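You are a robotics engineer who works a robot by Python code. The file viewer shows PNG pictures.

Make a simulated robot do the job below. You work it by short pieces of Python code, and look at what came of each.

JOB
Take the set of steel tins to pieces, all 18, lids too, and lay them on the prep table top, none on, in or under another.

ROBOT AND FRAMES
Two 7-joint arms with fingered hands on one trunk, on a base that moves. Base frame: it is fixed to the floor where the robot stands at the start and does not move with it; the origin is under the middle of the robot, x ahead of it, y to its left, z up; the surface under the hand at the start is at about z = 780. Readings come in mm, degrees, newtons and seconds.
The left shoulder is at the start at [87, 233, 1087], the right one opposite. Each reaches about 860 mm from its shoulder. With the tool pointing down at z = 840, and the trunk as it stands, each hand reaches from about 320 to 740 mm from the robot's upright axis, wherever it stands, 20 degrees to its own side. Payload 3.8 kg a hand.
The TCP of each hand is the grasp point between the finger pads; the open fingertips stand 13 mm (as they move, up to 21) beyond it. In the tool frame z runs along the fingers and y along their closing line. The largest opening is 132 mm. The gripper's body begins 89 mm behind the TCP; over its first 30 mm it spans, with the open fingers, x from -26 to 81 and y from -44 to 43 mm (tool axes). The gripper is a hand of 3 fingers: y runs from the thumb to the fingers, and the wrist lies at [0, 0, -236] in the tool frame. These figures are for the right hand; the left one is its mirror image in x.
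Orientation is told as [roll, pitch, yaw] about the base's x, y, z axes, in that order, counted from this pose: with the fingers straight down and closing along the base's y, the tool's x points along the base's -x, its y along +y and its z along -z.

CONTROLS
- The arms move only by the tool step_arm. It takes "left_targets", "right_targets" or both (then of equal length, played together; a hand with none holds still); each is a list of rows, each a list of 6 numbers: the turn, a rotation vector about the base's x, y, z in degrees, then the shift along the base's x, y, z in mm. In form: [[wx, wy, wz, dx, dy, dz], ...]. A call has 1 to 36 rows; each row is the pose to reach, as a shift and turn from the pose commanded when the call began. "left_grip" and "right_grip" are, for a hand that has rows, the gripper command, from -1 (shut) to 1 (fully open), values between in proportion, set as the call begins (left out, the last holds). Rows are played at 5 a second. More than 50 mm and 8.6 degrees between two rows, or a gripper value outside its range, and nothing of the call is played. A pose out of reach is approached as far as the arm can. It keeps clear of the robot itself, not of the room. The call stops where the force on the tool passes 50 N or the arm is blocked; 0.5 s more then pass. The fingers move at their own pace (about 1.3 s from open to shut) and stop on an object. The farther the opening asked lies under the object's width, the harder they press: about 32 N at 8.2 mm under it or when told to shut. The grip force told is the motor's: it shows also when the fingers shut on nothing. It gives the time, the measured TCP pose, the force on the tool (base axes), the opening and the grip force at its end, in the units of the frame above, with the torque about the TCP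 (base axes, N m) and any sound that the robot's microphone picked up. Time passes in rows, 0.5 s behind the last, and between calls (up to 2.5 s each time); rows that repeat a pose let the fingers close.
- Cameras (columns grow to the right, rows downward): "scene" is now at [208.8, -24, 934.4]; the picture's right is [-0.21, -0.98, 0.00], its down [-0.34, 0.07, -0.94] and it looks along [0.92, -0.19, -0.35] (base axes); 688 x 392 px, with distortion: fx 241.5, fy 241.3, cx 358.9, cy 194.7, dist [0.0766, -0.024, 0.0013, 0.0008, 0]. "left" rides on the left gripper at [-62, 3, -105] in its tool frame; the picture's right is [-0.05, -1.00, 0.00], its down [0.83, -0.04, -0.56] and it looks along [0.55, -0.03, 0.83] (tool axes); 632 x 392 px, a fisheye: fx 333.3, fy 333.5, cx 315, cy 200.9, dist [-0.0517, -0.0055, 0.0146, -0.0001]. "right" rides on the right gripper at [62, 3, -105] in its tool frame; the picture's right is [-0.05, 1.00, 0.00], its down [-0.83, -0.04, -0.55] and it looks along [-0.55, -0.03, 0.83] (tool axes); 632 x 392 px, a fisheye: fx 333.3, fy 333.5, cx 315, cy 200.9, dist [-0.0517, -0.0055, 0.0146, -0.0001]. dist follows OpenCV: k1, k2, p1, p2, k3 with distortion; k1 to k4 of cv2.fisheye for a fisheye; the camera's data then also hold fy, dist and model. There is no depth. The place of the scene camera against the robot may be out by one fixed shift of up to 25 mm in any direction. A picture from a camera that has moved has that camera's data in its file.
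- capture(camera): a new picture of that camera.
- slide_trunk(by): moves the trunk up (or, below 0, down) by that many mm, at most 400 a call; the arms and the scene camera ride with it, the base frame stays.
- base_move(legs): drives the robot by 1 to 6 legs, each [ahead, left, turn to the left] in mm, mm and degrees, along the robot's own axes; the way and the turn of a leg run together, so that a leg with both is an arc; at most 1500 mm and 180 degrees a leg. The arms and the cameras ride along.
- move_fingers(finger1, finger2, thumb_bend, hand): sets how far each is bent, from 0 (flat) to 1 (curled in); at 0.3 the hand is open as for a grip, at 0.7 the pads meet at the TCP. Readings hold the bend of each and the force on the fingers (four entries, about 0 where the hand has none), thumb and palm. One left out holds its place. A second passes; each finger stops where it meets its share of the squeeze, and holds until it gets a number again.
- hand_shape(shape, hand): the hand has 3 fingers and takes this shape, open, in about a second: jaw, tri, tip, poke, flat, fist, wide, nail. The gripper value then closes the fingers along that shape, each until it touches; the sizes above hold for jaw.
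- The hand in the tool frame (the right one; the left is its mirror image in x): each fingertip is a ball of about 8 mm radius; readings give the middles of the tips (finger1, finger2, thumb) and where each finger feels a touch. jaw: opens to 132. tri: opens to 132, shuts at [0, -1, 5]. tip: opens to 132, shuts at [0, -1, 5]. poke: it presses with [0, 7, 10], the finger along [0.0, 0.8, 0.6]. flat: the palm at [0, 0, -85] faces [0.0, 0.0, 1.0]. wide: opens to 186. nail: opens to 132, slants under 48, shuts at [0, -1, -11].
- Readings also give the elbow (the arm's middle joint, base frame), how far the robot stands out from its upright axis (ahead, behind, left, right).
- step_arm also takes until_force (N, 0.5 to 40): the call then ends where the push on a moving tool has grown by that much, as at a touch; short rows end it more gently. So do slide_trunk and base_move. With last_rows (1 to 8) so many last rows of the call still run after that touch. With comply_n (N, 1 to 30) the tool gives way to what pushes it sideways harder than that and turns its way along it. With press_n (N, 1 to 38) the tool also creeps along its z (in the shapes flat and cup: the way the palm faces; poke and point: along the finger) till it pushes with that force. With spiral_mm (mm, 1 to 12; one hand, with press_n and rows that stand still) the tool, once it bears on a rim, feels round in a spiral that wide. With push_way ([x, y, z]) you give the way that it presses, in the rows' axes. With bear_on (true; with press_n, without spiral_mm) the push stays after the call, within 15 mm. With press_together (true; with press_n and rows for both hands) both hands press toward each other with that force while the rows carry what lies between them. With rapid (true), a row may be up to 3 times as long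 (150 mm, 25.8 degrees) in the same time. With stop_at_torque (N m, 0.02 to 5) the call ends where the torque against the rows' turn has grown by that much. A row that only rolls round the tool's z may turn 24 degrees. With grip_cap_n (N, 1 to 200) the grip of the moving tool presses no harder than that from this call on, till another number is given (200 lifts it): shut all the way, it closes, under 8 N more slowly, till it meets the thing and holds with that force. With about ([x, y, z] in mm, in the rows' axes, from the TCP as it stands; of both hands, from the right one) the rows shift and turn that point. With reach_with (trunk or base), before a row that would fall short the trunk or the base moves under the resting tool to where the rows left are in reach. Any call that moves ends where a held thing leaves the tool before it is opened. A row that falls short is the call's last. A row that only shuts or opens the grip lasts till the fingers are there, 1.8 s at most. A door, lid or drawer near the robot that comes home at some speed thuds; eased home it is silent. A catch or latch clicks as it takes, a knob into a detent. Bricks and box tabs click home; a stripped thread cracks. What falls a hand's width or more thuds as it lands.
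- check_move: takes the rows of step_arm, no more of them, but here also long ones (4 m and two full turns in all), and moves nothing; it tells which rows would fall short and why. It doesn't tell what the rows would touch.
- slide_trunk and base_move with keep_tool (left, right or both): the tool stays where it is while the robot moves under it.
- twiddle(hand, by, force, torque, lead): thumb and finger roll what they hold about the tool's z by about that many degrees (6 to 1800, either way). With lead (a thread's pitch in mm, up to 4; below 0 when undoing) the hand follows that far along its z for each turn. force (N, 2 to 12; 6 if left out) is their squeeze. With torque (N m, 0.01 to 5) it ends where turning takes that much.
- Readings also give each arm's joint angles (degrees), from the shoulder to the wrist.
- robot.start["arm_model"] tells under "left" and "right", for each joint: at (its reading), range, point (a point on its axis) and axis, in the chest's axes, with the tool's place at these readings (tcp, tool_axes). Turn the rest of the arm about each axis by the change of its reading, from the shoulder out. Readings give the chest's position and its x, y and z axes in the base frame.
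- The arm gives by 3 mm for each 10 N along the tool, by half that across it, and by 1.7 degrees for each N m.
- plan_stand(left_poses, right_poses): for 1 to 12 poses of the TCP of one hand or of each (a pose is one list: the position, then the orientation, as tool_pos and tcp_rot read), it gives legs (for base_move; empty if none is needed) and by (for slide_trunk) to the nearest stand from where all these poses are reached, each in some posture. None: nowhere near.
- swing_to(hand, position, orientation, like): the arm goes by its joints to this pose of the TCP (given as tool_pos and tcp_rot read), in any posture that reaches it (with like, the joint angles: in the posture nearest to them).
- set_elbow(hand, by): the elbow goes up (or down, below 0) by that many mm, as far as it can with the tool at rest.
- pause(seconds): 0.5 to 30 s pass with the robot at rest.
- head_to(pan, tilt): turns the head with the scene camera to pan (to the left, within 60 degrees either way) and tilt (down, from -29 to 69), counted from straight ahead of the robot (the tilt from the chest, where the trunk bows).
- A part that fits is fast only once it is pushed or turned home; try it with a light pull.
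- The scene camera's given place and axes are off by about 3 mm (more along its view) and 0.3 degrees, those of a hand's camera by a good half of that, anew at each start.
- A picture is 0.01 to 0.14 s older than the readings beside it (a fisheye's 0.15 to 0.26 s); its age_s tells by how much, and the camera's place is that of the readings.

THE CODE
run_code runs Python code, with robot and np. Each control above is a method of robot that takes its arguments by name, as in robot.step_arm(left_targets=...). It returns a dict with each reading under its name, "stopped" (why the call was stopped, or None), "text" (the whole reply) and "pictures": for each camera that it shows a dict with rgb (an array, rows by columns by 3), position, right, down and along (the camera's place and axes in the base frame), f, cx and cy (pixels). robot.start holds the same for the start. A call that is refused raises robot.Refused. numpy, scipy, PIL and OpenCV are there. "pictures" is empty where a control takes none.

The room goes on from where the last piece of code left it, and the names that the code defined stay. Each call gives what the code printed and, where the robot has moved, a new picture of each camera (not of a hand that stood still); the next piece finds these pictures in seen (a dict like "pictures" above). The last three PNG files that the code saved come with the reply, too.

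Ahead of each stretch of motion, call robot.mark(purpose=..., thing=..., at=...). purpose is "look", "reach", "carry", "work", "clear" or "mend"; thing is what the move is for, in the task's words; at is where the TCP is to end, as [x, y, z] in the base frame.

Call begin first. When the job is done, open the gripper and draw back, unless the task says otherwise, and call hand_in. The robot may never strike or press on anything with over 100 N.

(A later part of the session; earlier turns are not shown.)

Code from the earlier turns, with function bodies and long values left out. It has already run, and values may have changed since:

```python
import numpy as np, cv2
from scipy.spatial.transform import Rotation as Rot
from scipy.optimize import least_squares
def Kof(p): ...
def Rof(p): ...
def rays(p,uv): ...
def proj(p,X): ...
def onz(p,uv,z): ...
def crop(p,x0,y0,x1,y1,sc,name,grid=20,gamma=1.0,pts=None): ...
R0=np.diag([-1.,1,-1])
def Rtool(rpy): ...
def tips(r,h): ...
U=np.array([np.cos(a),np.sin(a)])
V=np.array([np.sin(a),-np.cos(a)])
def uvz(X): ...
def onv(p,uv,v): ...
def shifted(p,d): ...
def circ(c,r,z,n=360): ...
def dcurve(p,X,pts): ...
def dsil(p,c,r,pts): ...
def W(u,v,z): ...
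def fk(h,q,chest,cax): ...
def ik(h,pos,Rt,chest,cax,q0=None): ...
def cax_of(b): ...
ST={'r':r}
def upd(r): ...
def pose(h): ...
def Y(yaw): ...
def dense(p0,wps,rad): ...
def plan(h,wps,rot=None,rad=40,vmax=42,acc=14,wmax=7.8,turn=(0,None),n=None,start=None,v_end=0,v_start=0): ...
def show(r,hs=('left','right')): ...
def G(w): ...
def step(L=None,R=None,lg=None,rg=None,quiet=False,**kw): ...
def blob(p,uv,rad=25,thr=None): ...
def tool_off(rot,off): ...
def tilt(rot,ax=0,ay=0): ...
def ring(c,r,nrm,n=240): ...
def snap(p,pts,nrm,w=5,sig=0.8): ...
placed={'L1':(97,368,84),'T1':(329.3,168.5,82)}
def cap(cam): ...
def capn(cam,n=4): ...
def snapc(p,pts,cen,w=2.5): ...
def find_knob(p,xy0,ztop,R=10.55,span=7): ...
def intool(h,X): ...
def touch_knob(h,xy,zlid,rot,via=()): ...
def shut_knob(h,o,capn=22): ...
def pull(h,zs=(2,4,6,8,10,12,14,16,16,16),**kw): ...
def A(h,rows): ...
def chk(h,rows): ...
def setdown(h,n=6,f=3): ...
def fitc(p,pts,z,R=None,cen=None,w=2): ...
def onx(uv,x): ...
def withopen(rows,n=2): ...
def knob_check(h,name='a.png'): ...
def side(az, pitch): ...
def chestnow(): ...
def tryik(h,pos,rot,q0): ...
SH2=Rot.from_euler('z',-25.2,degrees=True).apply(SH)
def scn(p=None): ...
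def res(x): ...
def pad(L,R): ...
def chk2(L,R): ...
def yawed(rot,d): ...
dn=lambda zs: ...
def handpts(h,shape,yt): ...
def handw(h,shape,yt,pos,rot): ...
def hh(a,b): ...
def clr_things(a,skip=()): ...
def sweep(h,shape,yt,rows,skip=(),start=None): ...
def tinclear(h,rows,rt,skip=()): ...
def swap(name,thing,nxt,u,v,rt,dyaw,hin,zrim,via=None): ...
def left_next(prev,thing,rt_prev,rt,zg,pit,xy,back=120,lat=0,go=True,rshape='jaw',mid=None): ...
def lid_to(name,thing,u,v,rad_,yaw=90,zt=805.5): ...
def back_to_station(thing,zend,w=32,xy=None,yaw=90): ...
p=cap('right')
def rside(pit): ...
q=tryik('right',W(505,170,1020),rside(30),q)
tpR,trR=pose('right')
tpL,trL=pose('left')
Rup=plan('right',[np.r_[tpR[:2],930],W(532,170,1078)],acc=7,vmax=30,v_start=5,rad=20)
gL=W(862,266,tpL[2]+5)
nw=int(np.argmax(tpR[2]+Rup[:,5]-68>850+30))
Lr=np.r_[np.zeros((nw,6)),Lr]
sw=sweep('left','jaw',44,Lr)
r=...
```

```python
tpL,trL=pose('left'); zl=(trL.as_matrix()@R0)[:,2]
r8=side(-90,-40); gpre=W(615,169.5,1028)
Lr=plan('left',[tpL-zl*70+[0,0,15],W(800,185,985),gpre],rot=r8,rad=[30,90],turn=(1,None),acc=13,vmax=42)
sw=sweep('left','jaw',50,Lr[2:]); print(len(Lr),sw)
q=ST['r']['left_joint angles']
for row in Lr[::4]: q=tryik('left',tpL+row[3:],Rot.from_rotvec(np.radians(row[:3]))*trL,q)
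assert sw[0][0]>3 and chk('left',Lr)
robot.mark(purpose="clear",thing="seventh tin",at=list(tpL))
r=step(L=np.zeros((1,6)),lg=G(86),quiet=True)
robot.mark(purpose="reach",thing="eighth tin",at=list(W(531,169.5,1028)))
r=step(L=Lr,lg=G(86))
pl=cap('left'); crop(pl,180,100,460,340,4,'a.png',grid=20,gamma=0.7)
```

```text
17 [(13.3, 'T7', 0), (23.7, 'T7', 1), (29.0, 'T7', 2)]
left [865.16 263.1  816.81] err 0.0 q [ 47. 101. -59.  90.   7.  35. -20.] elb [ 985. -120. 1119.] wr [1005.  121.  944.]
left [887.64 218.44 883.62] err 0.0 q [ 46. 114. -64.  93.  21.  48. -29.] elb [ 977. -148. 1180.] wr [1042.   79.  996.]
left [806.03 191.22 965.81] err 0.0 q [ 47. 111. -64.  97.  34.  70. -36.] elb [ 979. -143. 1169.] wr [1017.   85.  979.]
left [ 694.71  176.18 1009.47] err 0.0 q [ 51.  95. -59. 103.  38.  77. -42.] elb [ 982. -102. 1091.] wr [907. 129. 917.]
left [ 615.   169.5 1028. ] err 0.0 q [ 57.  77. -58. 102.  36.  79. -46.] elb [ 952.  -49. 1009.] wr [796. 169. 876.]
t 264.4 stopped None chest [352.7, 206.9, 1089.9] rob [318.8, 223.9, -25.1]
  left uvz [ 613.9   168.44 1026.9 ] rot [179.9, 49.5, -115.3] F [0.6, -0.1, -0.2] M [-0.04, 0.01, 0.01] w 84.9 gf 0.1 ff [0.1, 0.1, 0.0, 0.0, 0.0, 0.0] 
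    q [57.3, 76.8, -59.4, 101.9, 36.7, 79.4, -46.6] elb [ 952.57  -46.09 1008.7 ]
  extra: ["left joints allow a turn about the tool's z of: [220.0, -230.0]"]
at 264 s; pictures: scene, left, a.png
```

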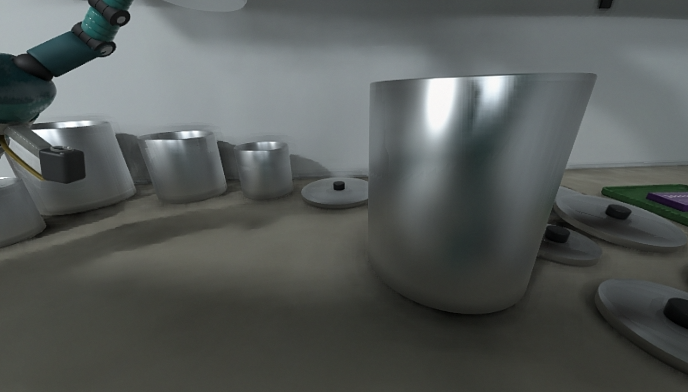

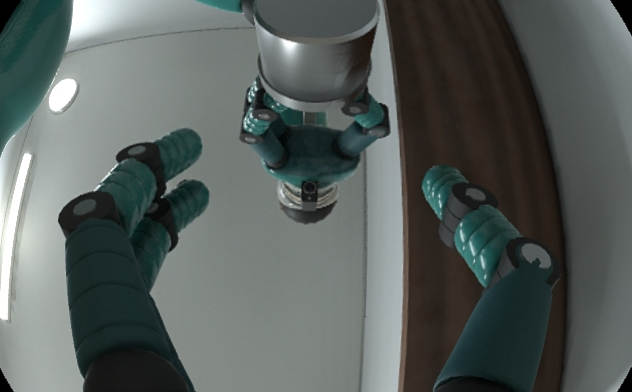

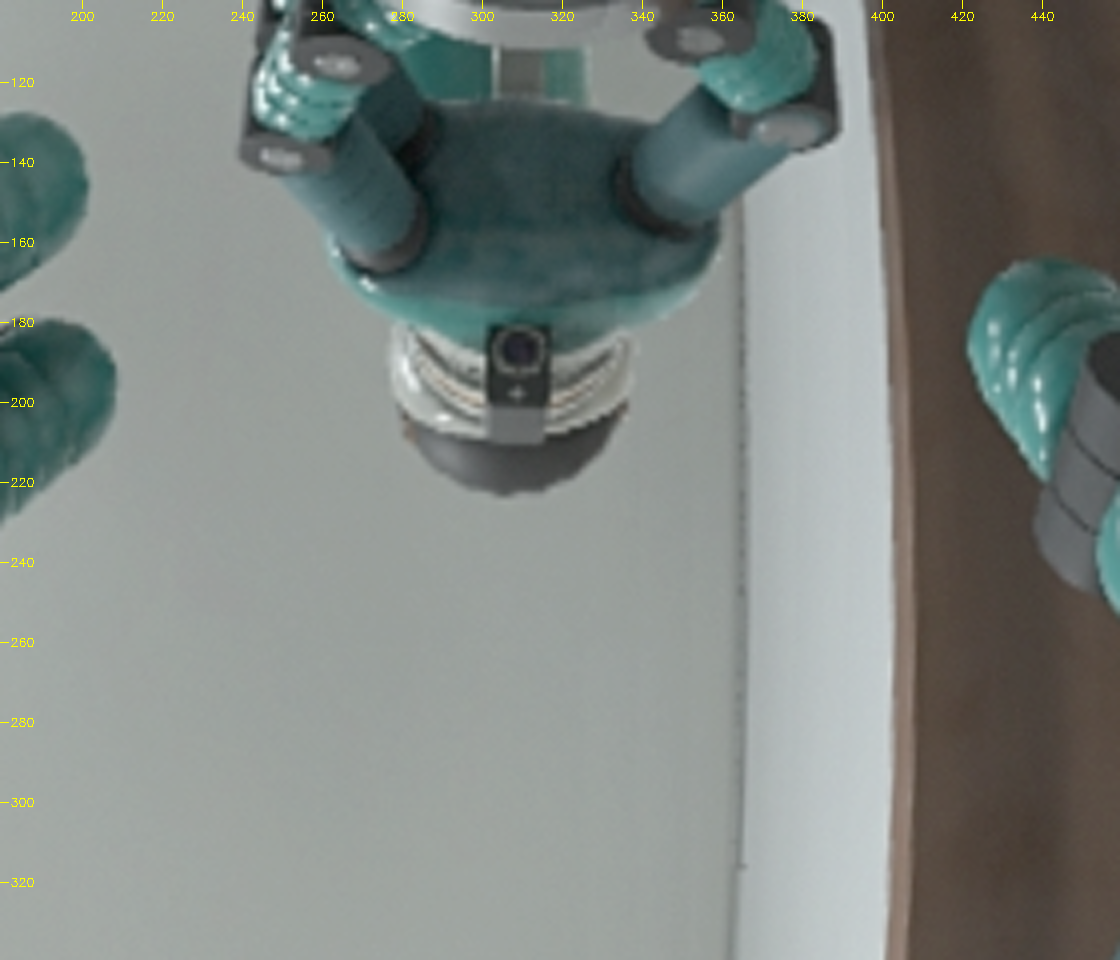

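```python
print('shelf edge',uvz(onz(pl,[(403,250),(402,380),(393,60)],1200)))
crop(pl,230,0,400,130,7,'a.png',grid=10,gamma=0.7)
bot=snapc(pl,[(253.5,10),(262,27),(285,39),(315,43),(345,39),(368,27),(378,8)],[315,0],2)
c8=pose('right')[0][:2]
f=least_squares(lambda x:dcurve(pl,circ(x[:2],28,x[2]),bot),np.r_[c8,1010]); print(uvz(f.x),f.fun); b8=f.x
crop(pl,230,0,400,130,7,'a.png',grid=10,gamma=0.7,pts=np.r_[proj(pl,circ(b8[:2],28,b8[2],60)),proj(pl,circ(b8[:2],30,b8[2]+53,60)),proj(pl,circ(b8[:2],30,b8[2]+43,60))])
```

```text
shelf edge [[ 615.96  254.47 1200.  ]
 [ 737.72  257.8  1200.  ]
 [ 399.78  257.24 1200.  ]]
[[ 537.36  164.3  1008.17]] [ 0.76 -0.69 -0.31 -0.47  0.33  1.1  -0.89]
at 264 s; pictures: a.png
```

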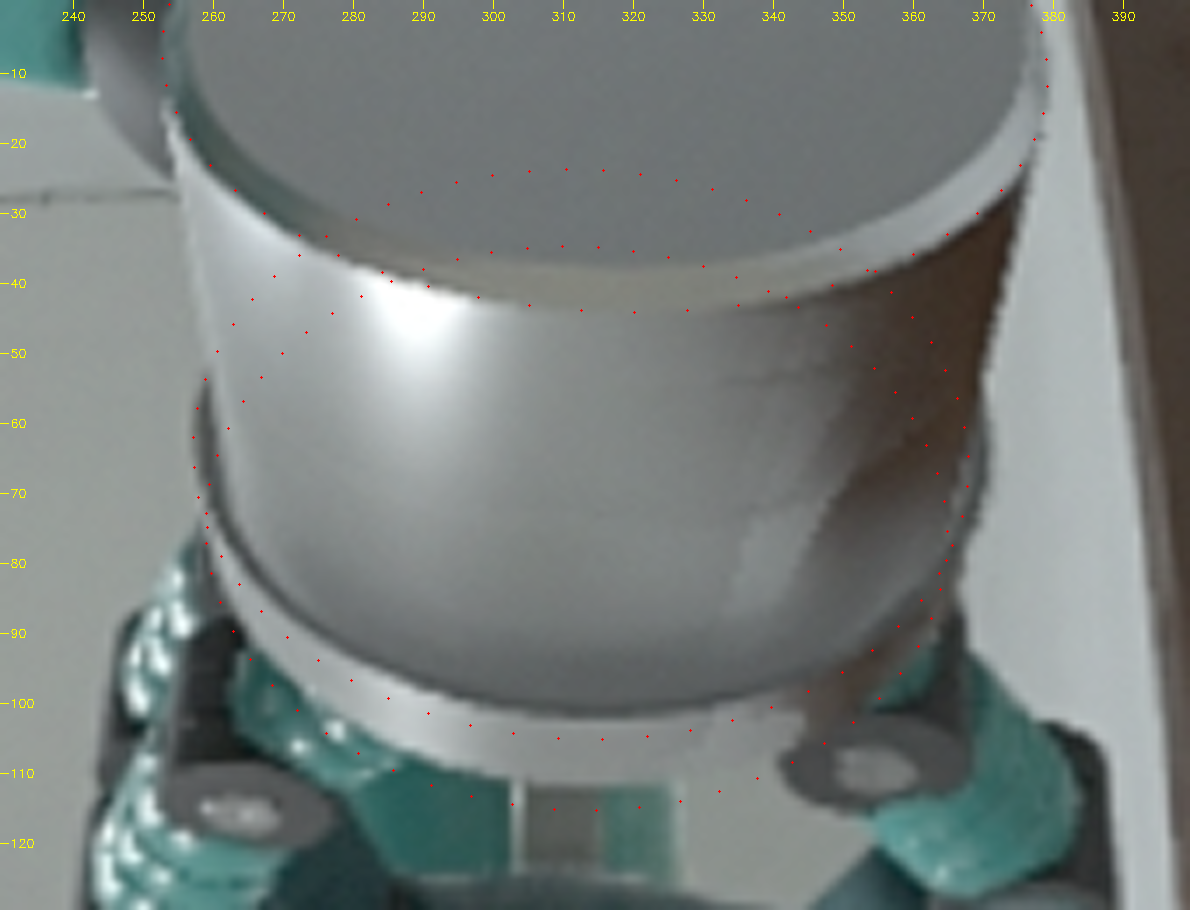

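```python
gL=W(535,165.8,1027)
Lr=plan('left',[gL],rot=r8,acc=9,vmax=28)
a=handw('right','jaw',14,*pose('right')); print(hh(a,handw('left','jaw',50,gL,r8)))
assert chk('left',Lr)
r=step(L=Lr); assert r['stopped'] is None
pl=cap('left'); crop(pl,150,60,490,340,3.5,'a.png',grid=20,gamma=0.7)
r=step(L=np.zeros((1,6)),lg=-1,grip_cap_n=20); print(r['left_fingertips']); show(r,['right']); print(r['right_fingertips'])
```

```text
35.26146776760021
t 266.0 stopped None chest [353.8, 208.1, 1090.3] rob [318.8, 223.9, -25.1]
  left uvz [ 535.74  165.49 1027.3 ] rot [180.0, 50.1, -114.7] F [0.0, 0.3, -0.2] M [-0.02, 0.0, 0.03] w 84.9 gf 0.0 ff [0.0, 0.1, 0.0, 0.0, 0.1, 0.0] 
    q [60.9, 69.2, -60.3, 107.1, 36.8, 67.1, -52.9] elb [924.24 -21.19 981.4 ]
  extra: ["left joints allow a turn about the tool's z of: [210.0, -240.0]"]
t 268.0 stopped None chest [353.8, 208.1, 1090.3] rob [318.8, 223.9, -25.1]
  left uvz [ 535.78  165.58 1027.4 ] rot [180.0, 50.1, -114.7] F [0.0, 0.7, -0.2] M [0.0, 0.0, 0.02] w 51.9 gf 19.8 ff [9.1, 9.3, 0.0, 0.1, 17.8, 0.0] 
    q [60.9, 69.2, -60.3, 107.2, 36.8, 67.1, -52.9] elb [924.24 -21.19 981.4 ]
  extra: ["left joints allow a turn about the tool's z of: [210.0, -240.0]"]
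[[-11.5, 33.4, 4.5], [12.1, 33.1, 4.5], [0.0, -36.3, 3.9]]
t 268.0 stopped None chest [353.8, 208.1, 1090.3] rob [318.8, 223.9, -25.1]
  right uvz [ 531.11  169.3  1077.4 ] rot [-0.1, 0.3, 64.7] F [0.4, -1.0, -0.9] M [0.01, -0.02, -0.04] w 14.0 gf 7.7 ff [3.7, 3.5, 0.1, 0.0, 6.8, 0.0] 
    q [139.1, 26.4, -70.9, 74.2, -68.0, 102.2, 82.1] elb [ 251.87  100.25 1238.2 ]
  extra: ["left joints allow a turn about the tool's z of: [210.0, -240.0]"]
[[11.4, 13.9, 4.8], [-11.8, 14.3, 5.3], [-0.3, -16.2, 3.9]]
at 268 s; pictures: scene, left, a.png
```

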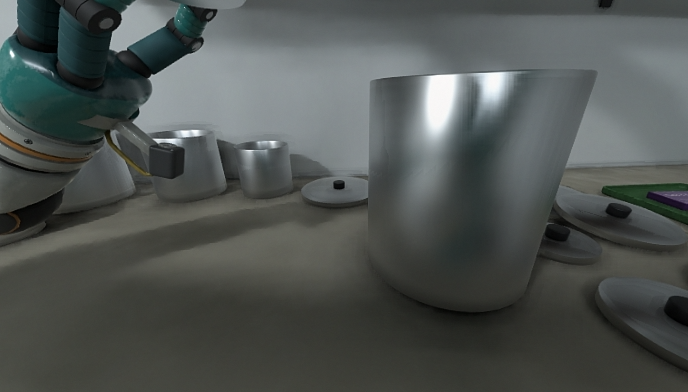

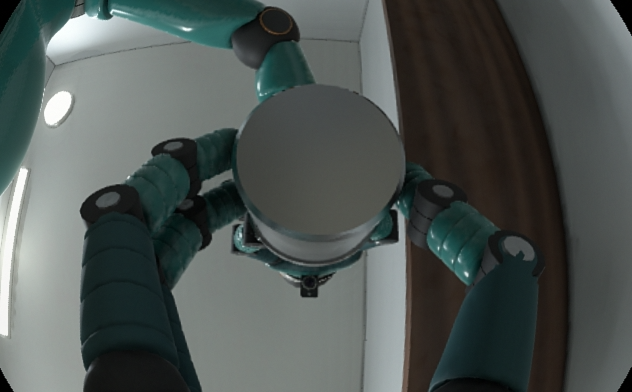

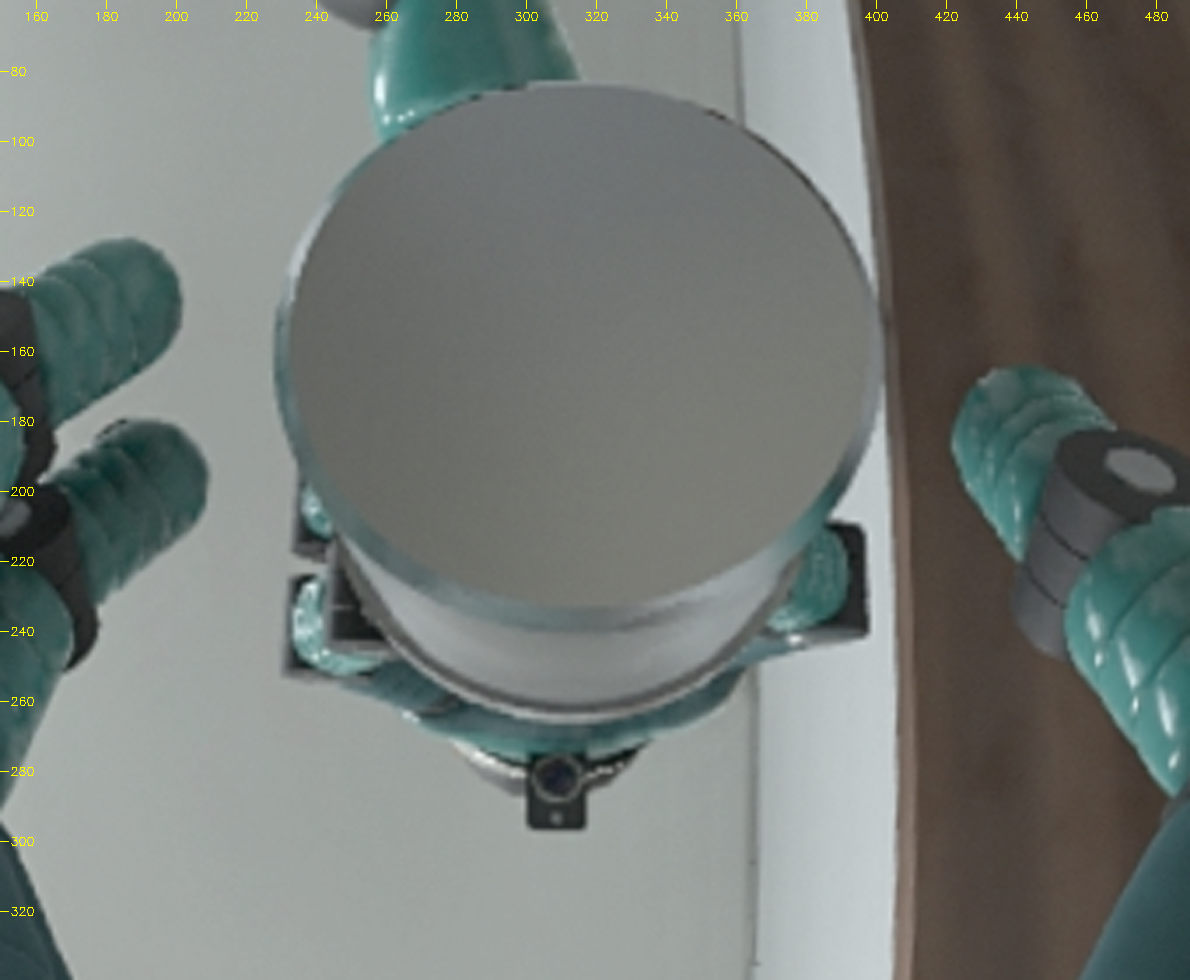

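```python
robot.mark(purpose="work",thing="lid of the eighth tin",at=list(pose('right')[0]+[0,0,22]))
r=step(R=dn((2,3.5,4,4)),rg=-1,grip_cap_n=18); print(r['right_fingertips'])
r=pull('right',zs=(2.5,5,7.5,10,12,14,16,18,21,24,27)); show(r,['left']); print(r['left_fingertips'])
```

```text
t 268.9 stopped None chest [353.8, 208.1, 1090.4] rob [318.8, 223.9, -25.1]
  right uvz [ 529.62  168.24 1075.1 ] rot [-0.1, 0.2, 64.7] F [-0.4, -0.9, 2.3] M [0.01, -0.01, 0.0] w 13.9 gf 18.3 ff [8.6, 8.4, 0.0, 0.0, 16.8, 0.0] 
    q [138.9, 26.4, -70.9, 74.4, -68.1, 102.0, 82.2] elb [ 249.11  101.2  1240.7 ]
  extra: ["right joints allow a turn about the tool's z of: [110.0, -250.0]"]
[[11.8, 12.8, 5.7], [-11.8, 14.3, 5.3], [0.0, -14.7, 4.3]]
t 271.5 stopped None chest [352.8, 207.9, 1089.9] rob [318.8, 223.9, -25.1]
  right uvz [ 530.86  170.42 1101.2 ] rot [-0.1, 0.3, 64.7] F [-1.2, 0.4, -1.0] M [0.01, -0.01, 0.0] w 13.6 gf 17.4 ff [8.3, 8.8, 0.0, 0.0, 15.5, 0.0] 
    q [141.7, 26.1, -71.5, 70.7, -65.9, 103.6, 80.1] elb [ 256.97   91.8  1254.8 ]
  extra: ["right joints allow a turn about the tool's z of: [110.0, -250.0]", 'heard: pop']
[[11.8, 12.8, 5.7], [-11.8, 14.3, 5.3], [0.0, -14.7, 4.3]]
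t 271.5 stopped None chest [352.8, 207.9, 1089.9] rob [318.8, 223.9, -25.1]
  left uvz [ 535.83  166.88 1025.9 ] rot [179.8, 50.0, -114.7] F [0.5, 0.7, -1.1] M [-0.01, 0.01, -0.02] w 51.9 gf 19.9 ff [9.8, 9.9, 0.1, 0.0, 19.6, 0.0] 
    q [60.8, 69.0, -60.5, 106.8, 36.7, 67.2, -52.9] elb [925.83 -22.04 977.4 ]
  extra: ["right joints allow a turn about the tool's z of: [110.0, -250.0]", 'heard: pop']
[[-11.5, 33.4, 4.5], [12.3, 32.2, 4.8], [0.0, -36.3, 3.9]]
at 271 s; pictures: scene, right
```

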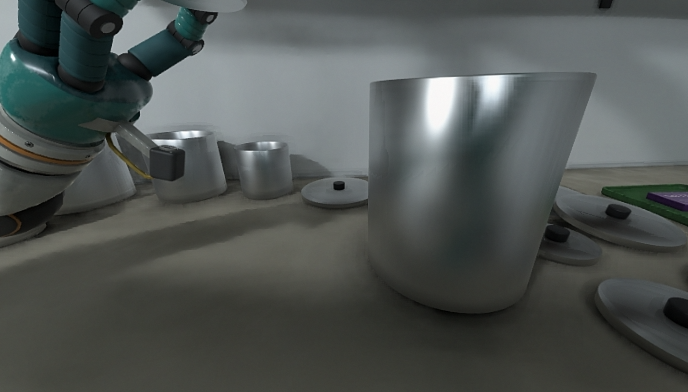

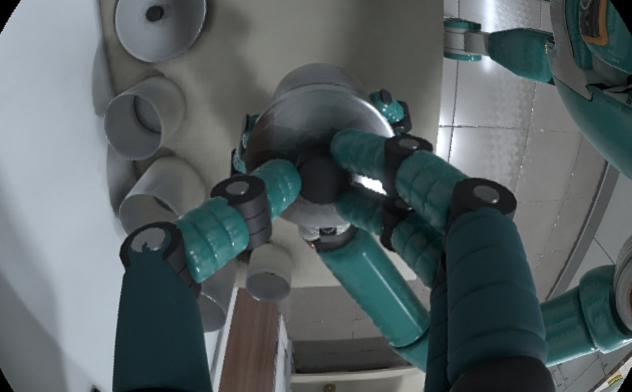

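```python
tpL,trL=pose('left'); tpR,trR=pose('right')
Lr=plan('left',[W(630,168,1020),W(675,170,880)],rot=side(-90,30),rad=[80],acc=12,vmax=36)
g=W(495,262,805.5)
Rw=np.r_[np.zeros((3,6)),plan('right',[W(520,172,900),W(500,245,850),g+[0,0,30],g+[0,0,6]],rot=Y(90),rad=[60,25,12],acc=12,vmax=40)]
Lp,Rp=pad(Lr,Rw)
def hh2(Lp,Rp,ytl,ytr):
    tpL,trL=pose('left'); tpR,trR=pose('right')
    return min(hh(handw('left','jaw',ytl,tpL+a[3:],Rot.from_rotvec(np.radians(a[:3]))*trL),handw('right','jaw',ytr,tpR+b[3:],Rot.from_rotvec(np.radians(b[:3]))*trR)) for a,b in zip(Lp,Rp))
print(len(Lr),len(Rw),sweep('left','jaw',35,Lr),sweep('right','jaw',14,Rw),hh2(Lp,Rp,35,14))
assert sweep('left','jaw',35,Lr)[0][0]>10 and sweep('right','jaw',14,Rw)[0][0]>10 and chk2(Lr,Rw)
robot.mark(purpose="carry",thing="lid of the eighth tin",at=list(g))
r=step(R=Rw,L=Lr); print(r['right_fingertips'])
if r['stopped'] is None:
    r=setdown('right',n=5,f=2.5)
ps=scn(); crop(ps,0,90,260,300,5,'a.png',grid=20,gamma=0.6)
```

```text
13 17 [(49.7, 'table', 0), (59.8, 'T7', 2), (60.0, 'T7', 12)] [(18.2, 'table', 16), (22.2, 'T1', 12), (24.1, 'table', 15)] 46.388930420294784
t 275.1 stopped None chest [351.6, 208.4, 1092.7] rob [318.8, 223.9, -25.1]
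  left uvz [674.94 169.66 880.8 ] rot [0.5, 59.8, 65.4] F [-0.9, -1.0, -1.2] M [0.02, -0.01, 0.03] w 51.7 gf 20.2 ff [9.7, 9.5, 0.0, 0.0, 19.1, 0.1] 
    q [72.3, 97.5, -69.0, 104.6, -17.5, 55.7, -11.4] elb [ 975.73  -83.26 1125.1 ]
  right uvz [494.73 261.41 810.6 ] rot [-0.1, -0.2, 64.8] F [-0.5, -0.3, -0.5] M [0.01, -0.02, 0.01] w 13.9 gf 17.8 ff [9.7, 9.1, 0.0, 0.0, 16.2, 0.2] 
    q [114.9, 24.1, -86.2, 70.5, -85.2, 79.0, 70.4] elb [ 231.    133.59 1099.5 ]
  extra: ["left joints allow a turn about the tool's z of: [200.0, -190.0]", "right joints allow a turn about the tool's z of: [100.0, -240.0]"]
[[11.3, 13.0, 4.6], [-11.8, 14.3, 5.3], [0.0, -14.7, 4.3]]
t 276.6 stopped stopped in row 5 (right hand): the force on the tool changed by as much as was asked; the commanded pose now lies on the row's line, as far along as the tool got chest [351.5, 208.4, 1092.7] rob [318.9, 223.9, -25.1]
  right uvz [495.77 261.04 804.7 ] rot [-0.2, -0.2, 64.8] F [-0.2, -0.5, 1.4] M [0.0, -0.05, 0.02] w 14.0 gf 18.5 ff [9.7, 9.5, 0.0, 0.0, 16.8, 0.0] 
    q [114.4, 23.9, -86.5, 70.6, -85.7, 78.5, 70.6] elb [ 227.3   133.22 1096.3 ]
  extra: ["right joints allow a turn about the tool's z of: [100.0, -240.0]", "stopped in row 5 (right hand): the force on the tool changed by as much as was asked; the commanded pose now lies on the row's line, as far along as the tool got"]
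at 277 s; pictures: scene, right, left, a.png
```

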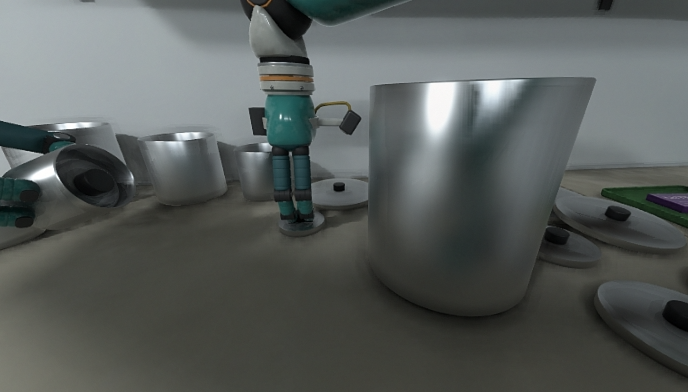

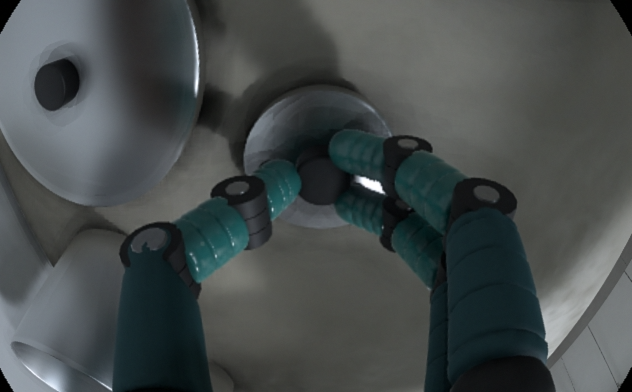

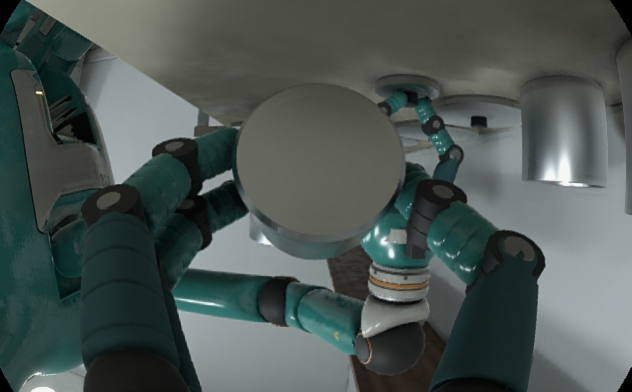

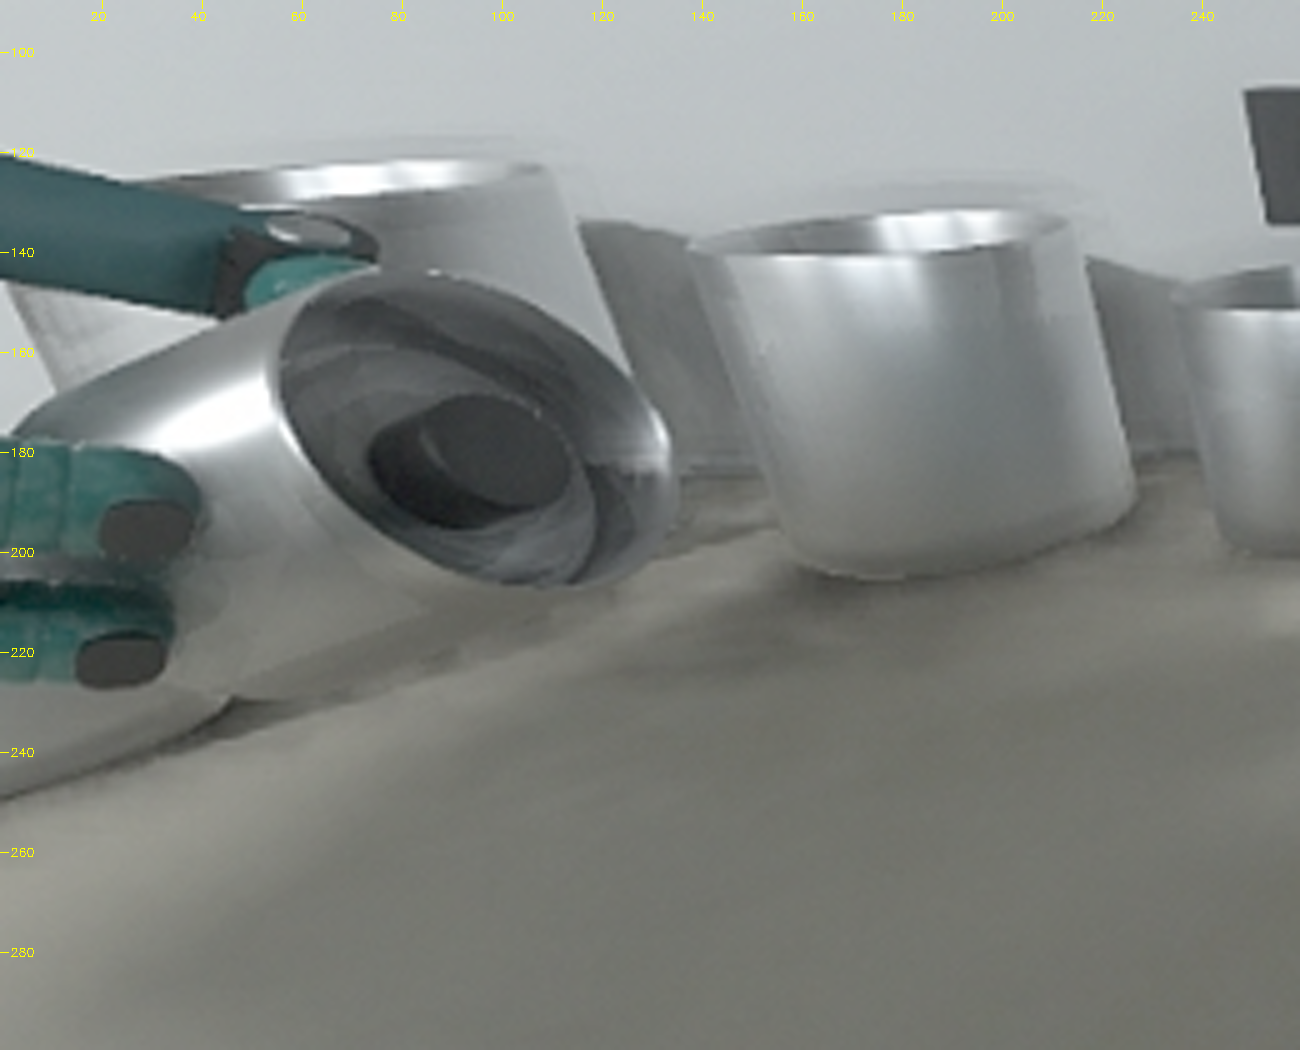

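```python
placed['L8']=(495.8,261,30)
pl=cap('left'); tpL,trL=pose('left'); ML=trL.as_matrix()@R0
bot=snapc(pl,[(232,160),(243,115),(275,91),(320,83),(365,94),(395,122),(405.5,160),(245,203),(392,203),(318,240),(280,231),(357,230)],[319,160],2)
rimp=snapc(pl,[(315,259),(290,255),(340,254)],[319,200],2)
a0=ML@np.array([np.cos(np.radians(40)),0,np.sin(np.radians(40))]); print('axis0',a0@np.r_[U,0],a0@np.r_[V,0],a0[2])
# scene shift from the left fingertips
Tt=tips(ST['r'],'left'); print(proj(ps,Tt))
mouth=np.array([(55.5,165),(63,148),(85,143.5),(110,153),(128,168),(134.5,185),(127,201),(110,207),(90,203),(68,189)],float)
def unpack(x): 
    a=a0+x[3]*np.r_[V,0]+x[4]*np.cross(a0,np.r_[V,0]); return x[:3],a/np.linalg.norm(a)
def res(x):
    b,a=unpack(x); return np.r_[dcurve(pl,ring(b+a*1.5,28.3,a),bot),dcurve(pl,ring(b+a*x[5],28.3,a),rimp),0.5*(x[5]-51.5)]
f=least_squares(res,np.r_[tpL-a0*19,0,0,51.5]); b,a=unpack(f.x); print(f.fun.round(1),f.x[3:])
bt=ML.T@(b-tpL); at=ML.T@a; print('bottom in tool',bt,'axis in tool',at,np.degrees(np.arctan2(at[2],at[0])))
f2=least_squares(lambda x:dcurve(ps,ring(x[:3],28.3,a+x[3]*np.r_[V,0]+x[4]*np.cross(a0,np.r_[V,0])),mouth),np.r_[b+a*51.5,0,0]); print('mouth by scene',uvz(f2.x[:3]),f2.x[3:],f2.fun.round(1),'by hand',uvz(b+a*51.5))
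crop(ps,0,110,170,250,7,'a.png',grid=10,gamma=0.6,pts=np.r_[proj(ps,Tt),proj(ps,ring(b+a*51.5,28.3,a,60)),proj(ps,ring(b,28.3,a,60))])
crop(pl,200,60,440,290,4.5,'b.png',grid=10,gamma=0.7,pts=np.r_[proj(pl,ring(b+a*f.x[5],28.3,a,60)),proj(pl,ring(b+1.5*a,28.3,a,60))])
```

```text
axis0 -0.940875847458133 0.0009592136806866581 0.3387502318509231
[[  0.43 218.07]
 [  6.41 189.9 ]
 [ 90.39 174.61]]
[ 1.  -2.   0.8  1.6  1.2 -2.3 -0.3 -0.2 -1.8 -1.1 -1.2  3.9  0.  -0.3  1.1 -0.3] [ 0.02  0.01 50.87]
bottom in tool [-18.86   1.27  -9.87] axis in tool [ 0.77 -0.02  0.63] 39.3997406018363
mouth by scene [[639.41 178.23 885.71]] [-0.03 -0.02] [-0.1  0.1  0.1 -0.5  0.4  0.1 -0.4  0.4 -0.  -0.1] by hand [[644.65 169.48 887.31]]
at 277 s; pictures: a.png, b.png
```

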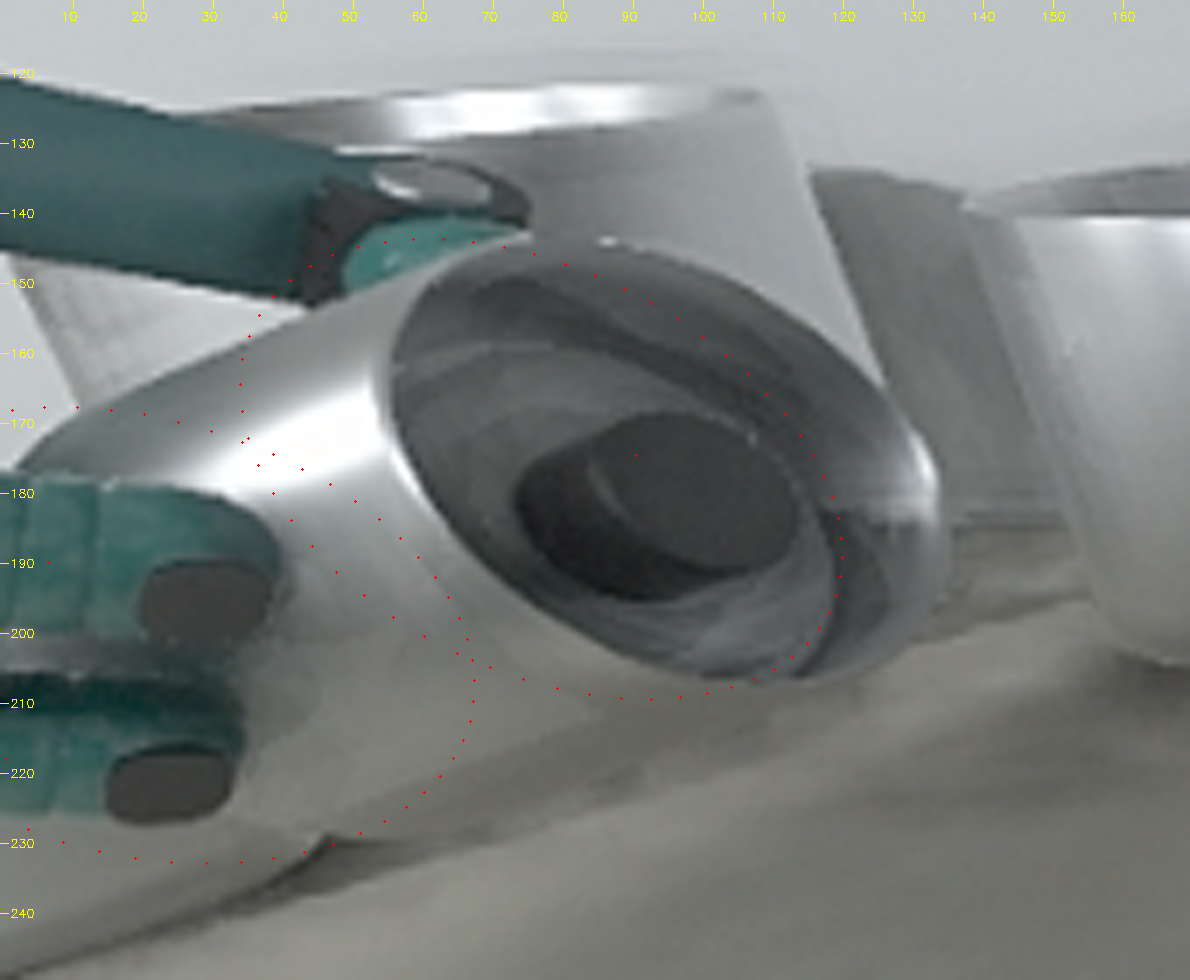

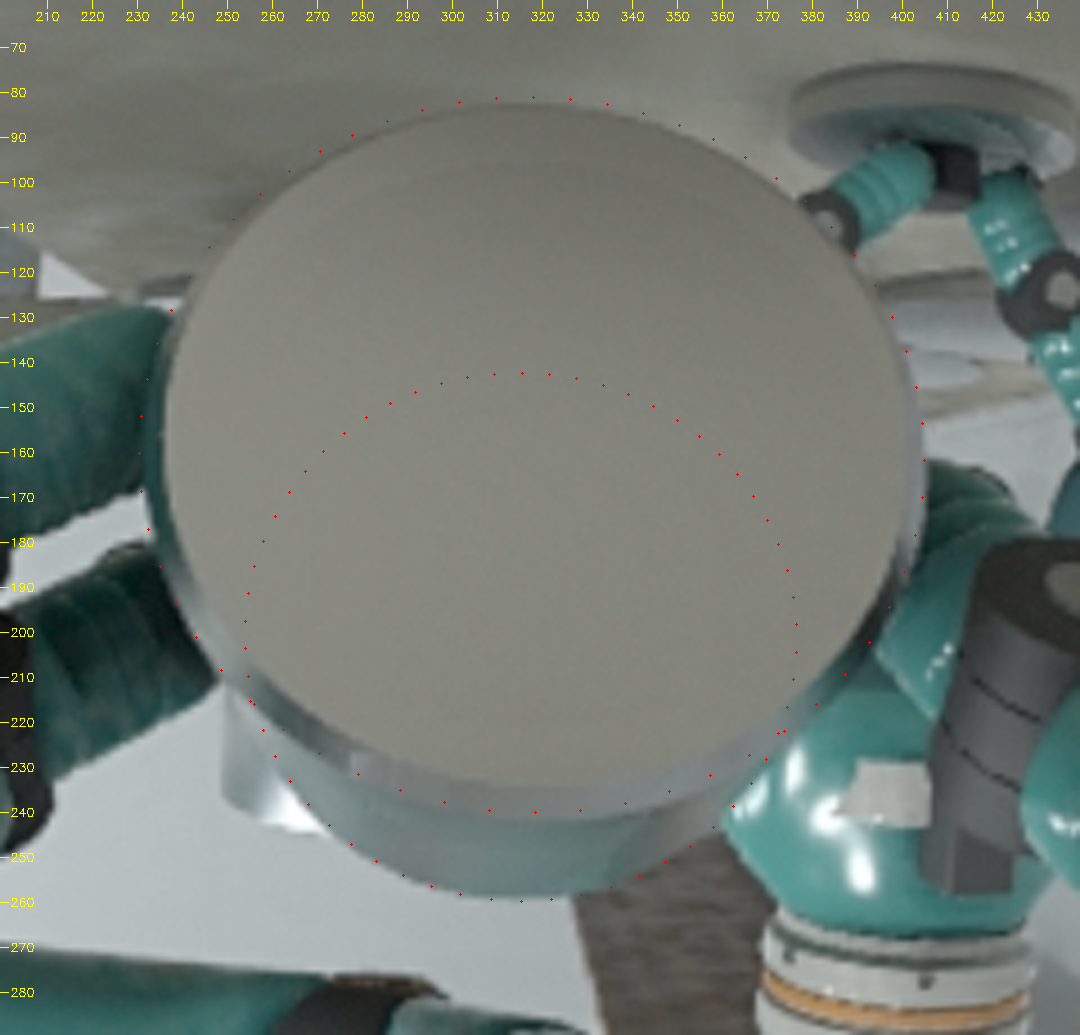

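```python
SH2=SH2+np.r_[U*4.5-V*8.5,1.0]
mouth_t=bt+at*51.3; dn_t=np.array([-at[2],0,at[0]]); lip_t=mouth_t+28.3*dn_t; rear_t=bt+28.3*dn_t; print(lip_t,rear_t)
def pose_lip(theta,lip):
    rot=side(-90,50.6+theta); return np.array(lip)-tool_off(rot,lip_t),rot
LIP=W(630,170,783.5)
p0,rot0=pose_lip(0,LIP); print(uvz(p0))
tpL,trL=pose('left')
Lr=plan('left',[p0+[0,0,25],p0],rot=rot0,rad=15,acc=7,vmax=22)
for row in Lr:
    rt_=Rot.from_rotvec(np.radians(row[:3]))*trL; print((tpL+row[3:]+tool_off(rt_,lip_t))[2].round(1),(tpL+row[3:]+tool_off(rt_,rear_t))[2].round(1),end=' | ')
tpR,trR=pose('right')
Rw=plan('right',[tpR+[0,0,45],W(505,180,890),W(490,170,1000),W(440,170,1057)],rot=rside(30),rad=[20,45,50],turn=(2,None),acc=13,vmax=42)
Lp,Rp=pad(Lr,Rw); print(len(Lr),len(Rw),sweep('right','jaw',26,Rw[2:]),hh2(Lp,Rp,35,26))
assert sweep('right','jaw',26,Rw[2:])[0][0]>8 and chk2(Lr,Rw)
robot.mark(purpose="clear",thing="lid of the eighth tin",at=list(W(440,170,1057)))
r=step(R=np.zeros((1,6)),rg=G(36),quiet=True)
robot.mark(purpose="carry",thing="eighth tin with the ninth in it",at=list(p0))
r=step(L=Lr,R=Rw,rg=G(34))
ps=scn(); tpL,trL=pose('left'); ML=trL.as_matrix()@R0
crop(ps,0,180,260,392,5,'a.png',grid=20,gamma=0.6,pts=proj(ps,ring(tpL+ML@mouth_t,28.3,ML@at,60)))
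```

```text
[ 2.81  0.1  44.55] [-36.82   1.27  12.  ]
[[660.45 170.1  816.14]]
857.0 840.0 | 845.9 831.3 | 829.2 818.5 | 814.1 806.9 | 798.6 795.1 | 787.3 786.4 | 783.5 783.5 | 7 15 [(17.2, 'T1', 2), (19.8, 'T1', 1), (25.8, 'T1', 3)] 129.9871821367906
t 281.4 stopped None chest [350.7, 207.7, 1093.1] rob [318.8, 224.0, -25.1]
  left uvz [661.3  169.28 817.4 ] rot [-0.1, 39.6, 64.7] F [0.1, -0.2, -1.0] M [0.03, 0.0, -0.01] w 51.7 gf 19.8 ff [9.7, 9.5, 0.0, 0.0, 18.9, 0.0] 
    q [80.6, 92.5, -75.4, 111.5, -49.8, 46.8, 15.7] elb [ 963.08  -55.96 1120.  ]
  right uvz [ 438.68  169.6  1057.3 ] rot [-0.6, -59.8, 65.6] F [0.0, -0.3, 0.6] M [0.01, 0.0, 0.02] w 34.1 gf 0.0 ff [0.1, 0.0, 0.1, 0.1, 0.0, 0.1] 
    q [93.3, 69.6, -47.5, 117.9, -59.9, 48.2, 63.5] elb [ -28.2    44.59 1100.9 ]
  extra: ["left joints allow a turn about the tool's z of: [200.0, -160.0]", "right joints allow a turn about the tool's z of: [190.0, -240.0]"]
at 281 s; pictures: scene, right, left, a.png
```

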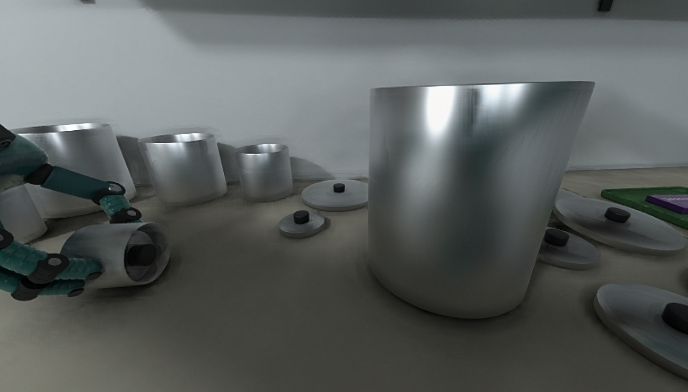

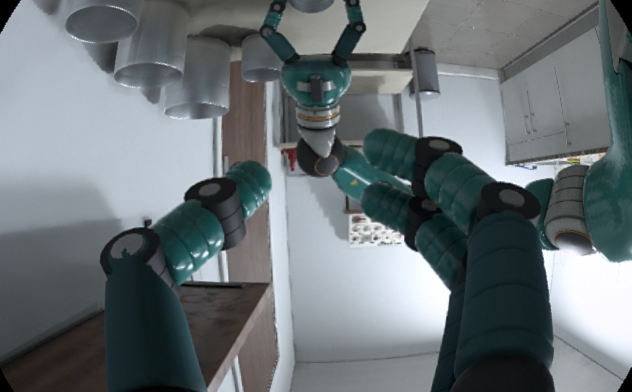

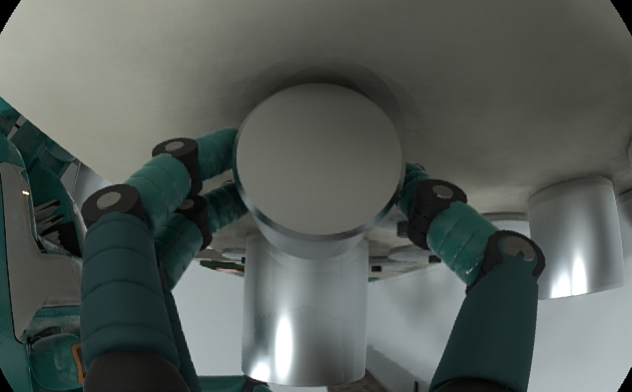

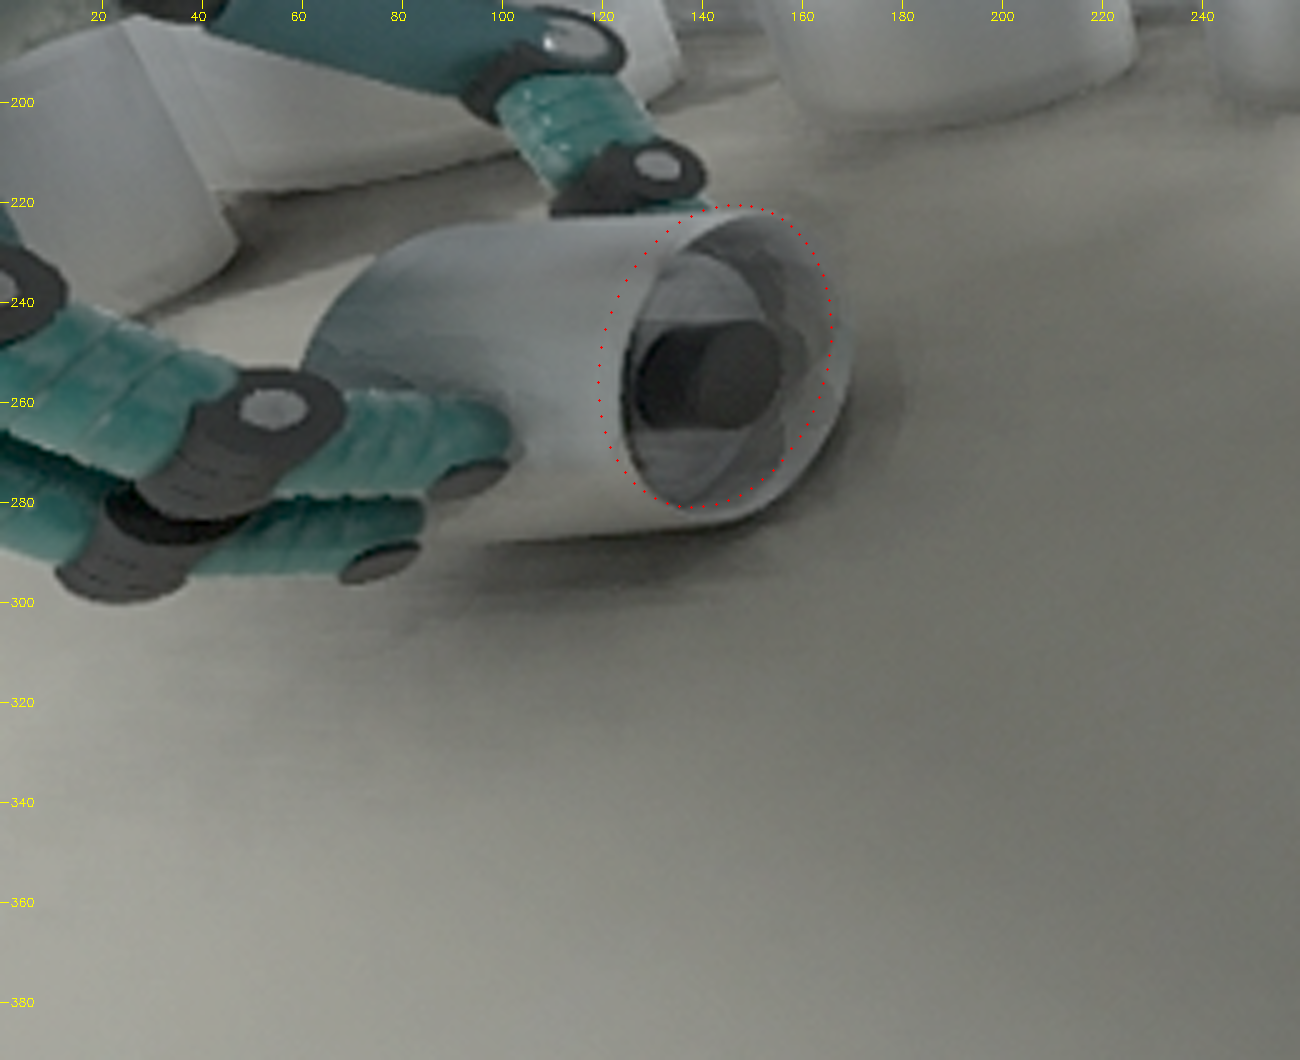

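```python
def rows_from(h,poses):
    tp,tr=pose(h); return np.array([np.r_[np.degrees((ro*tr.inv()).as_rotvec()),po-tp] for po,ro in poses])
LIP=W(630.5,170,783.5)
ths=[2,5,9,13,17,21,25,29,33,37,41,45,48,50]
Lr=rows_from('left',[pose_lip(t,LIP) for t in ths])
a_=handw('right','jaw',26,*pose('right')); print(hh(a_,handw('left','jaw',35,*pose_lip(55,LIP))),sweep('left','jaw',35,Lr))
assert chk('left',Lr)
robot.mark(purpose="work",thing="eighth tin, to tip out the ninth",at=list(pose_lip(50,LIP)[0]))
r=step(L=Lr)
ps=scn(); crop(ps,20,160,260,350,5,'a.png',grid=20,gamma=0.6)
```

```text
54.15530019846712 [(17.6, 'table', 0), (19.5, 'table', 1), (21.8, 'table', 2)]
t 284.5 stopped None chest [351.4, 209.0, 1093.2] rob [318.8, 223.9, -25.1]
  left uvz [622.88 170.43 827.9 ] rot [-0.5, -10.7, 65.5] F [-1.0, -0.7, 1.7] M [0.02, 0.0, -0.01] w 51.3 gf 20.3 ff [9.8, 10.5, 0.0, 0.0, 19.9, 0.0] 
    q [108.5, 65.4, -86.6, 118.4, -92.5, 86.2, 77.7] elb [ 854.64   74.93 1131.9 ]
  extra: ["left joints allow a turn about the tool's z of: [250.0, -90.0]"]
at 285 s; pictures: scene, left, a.png
```

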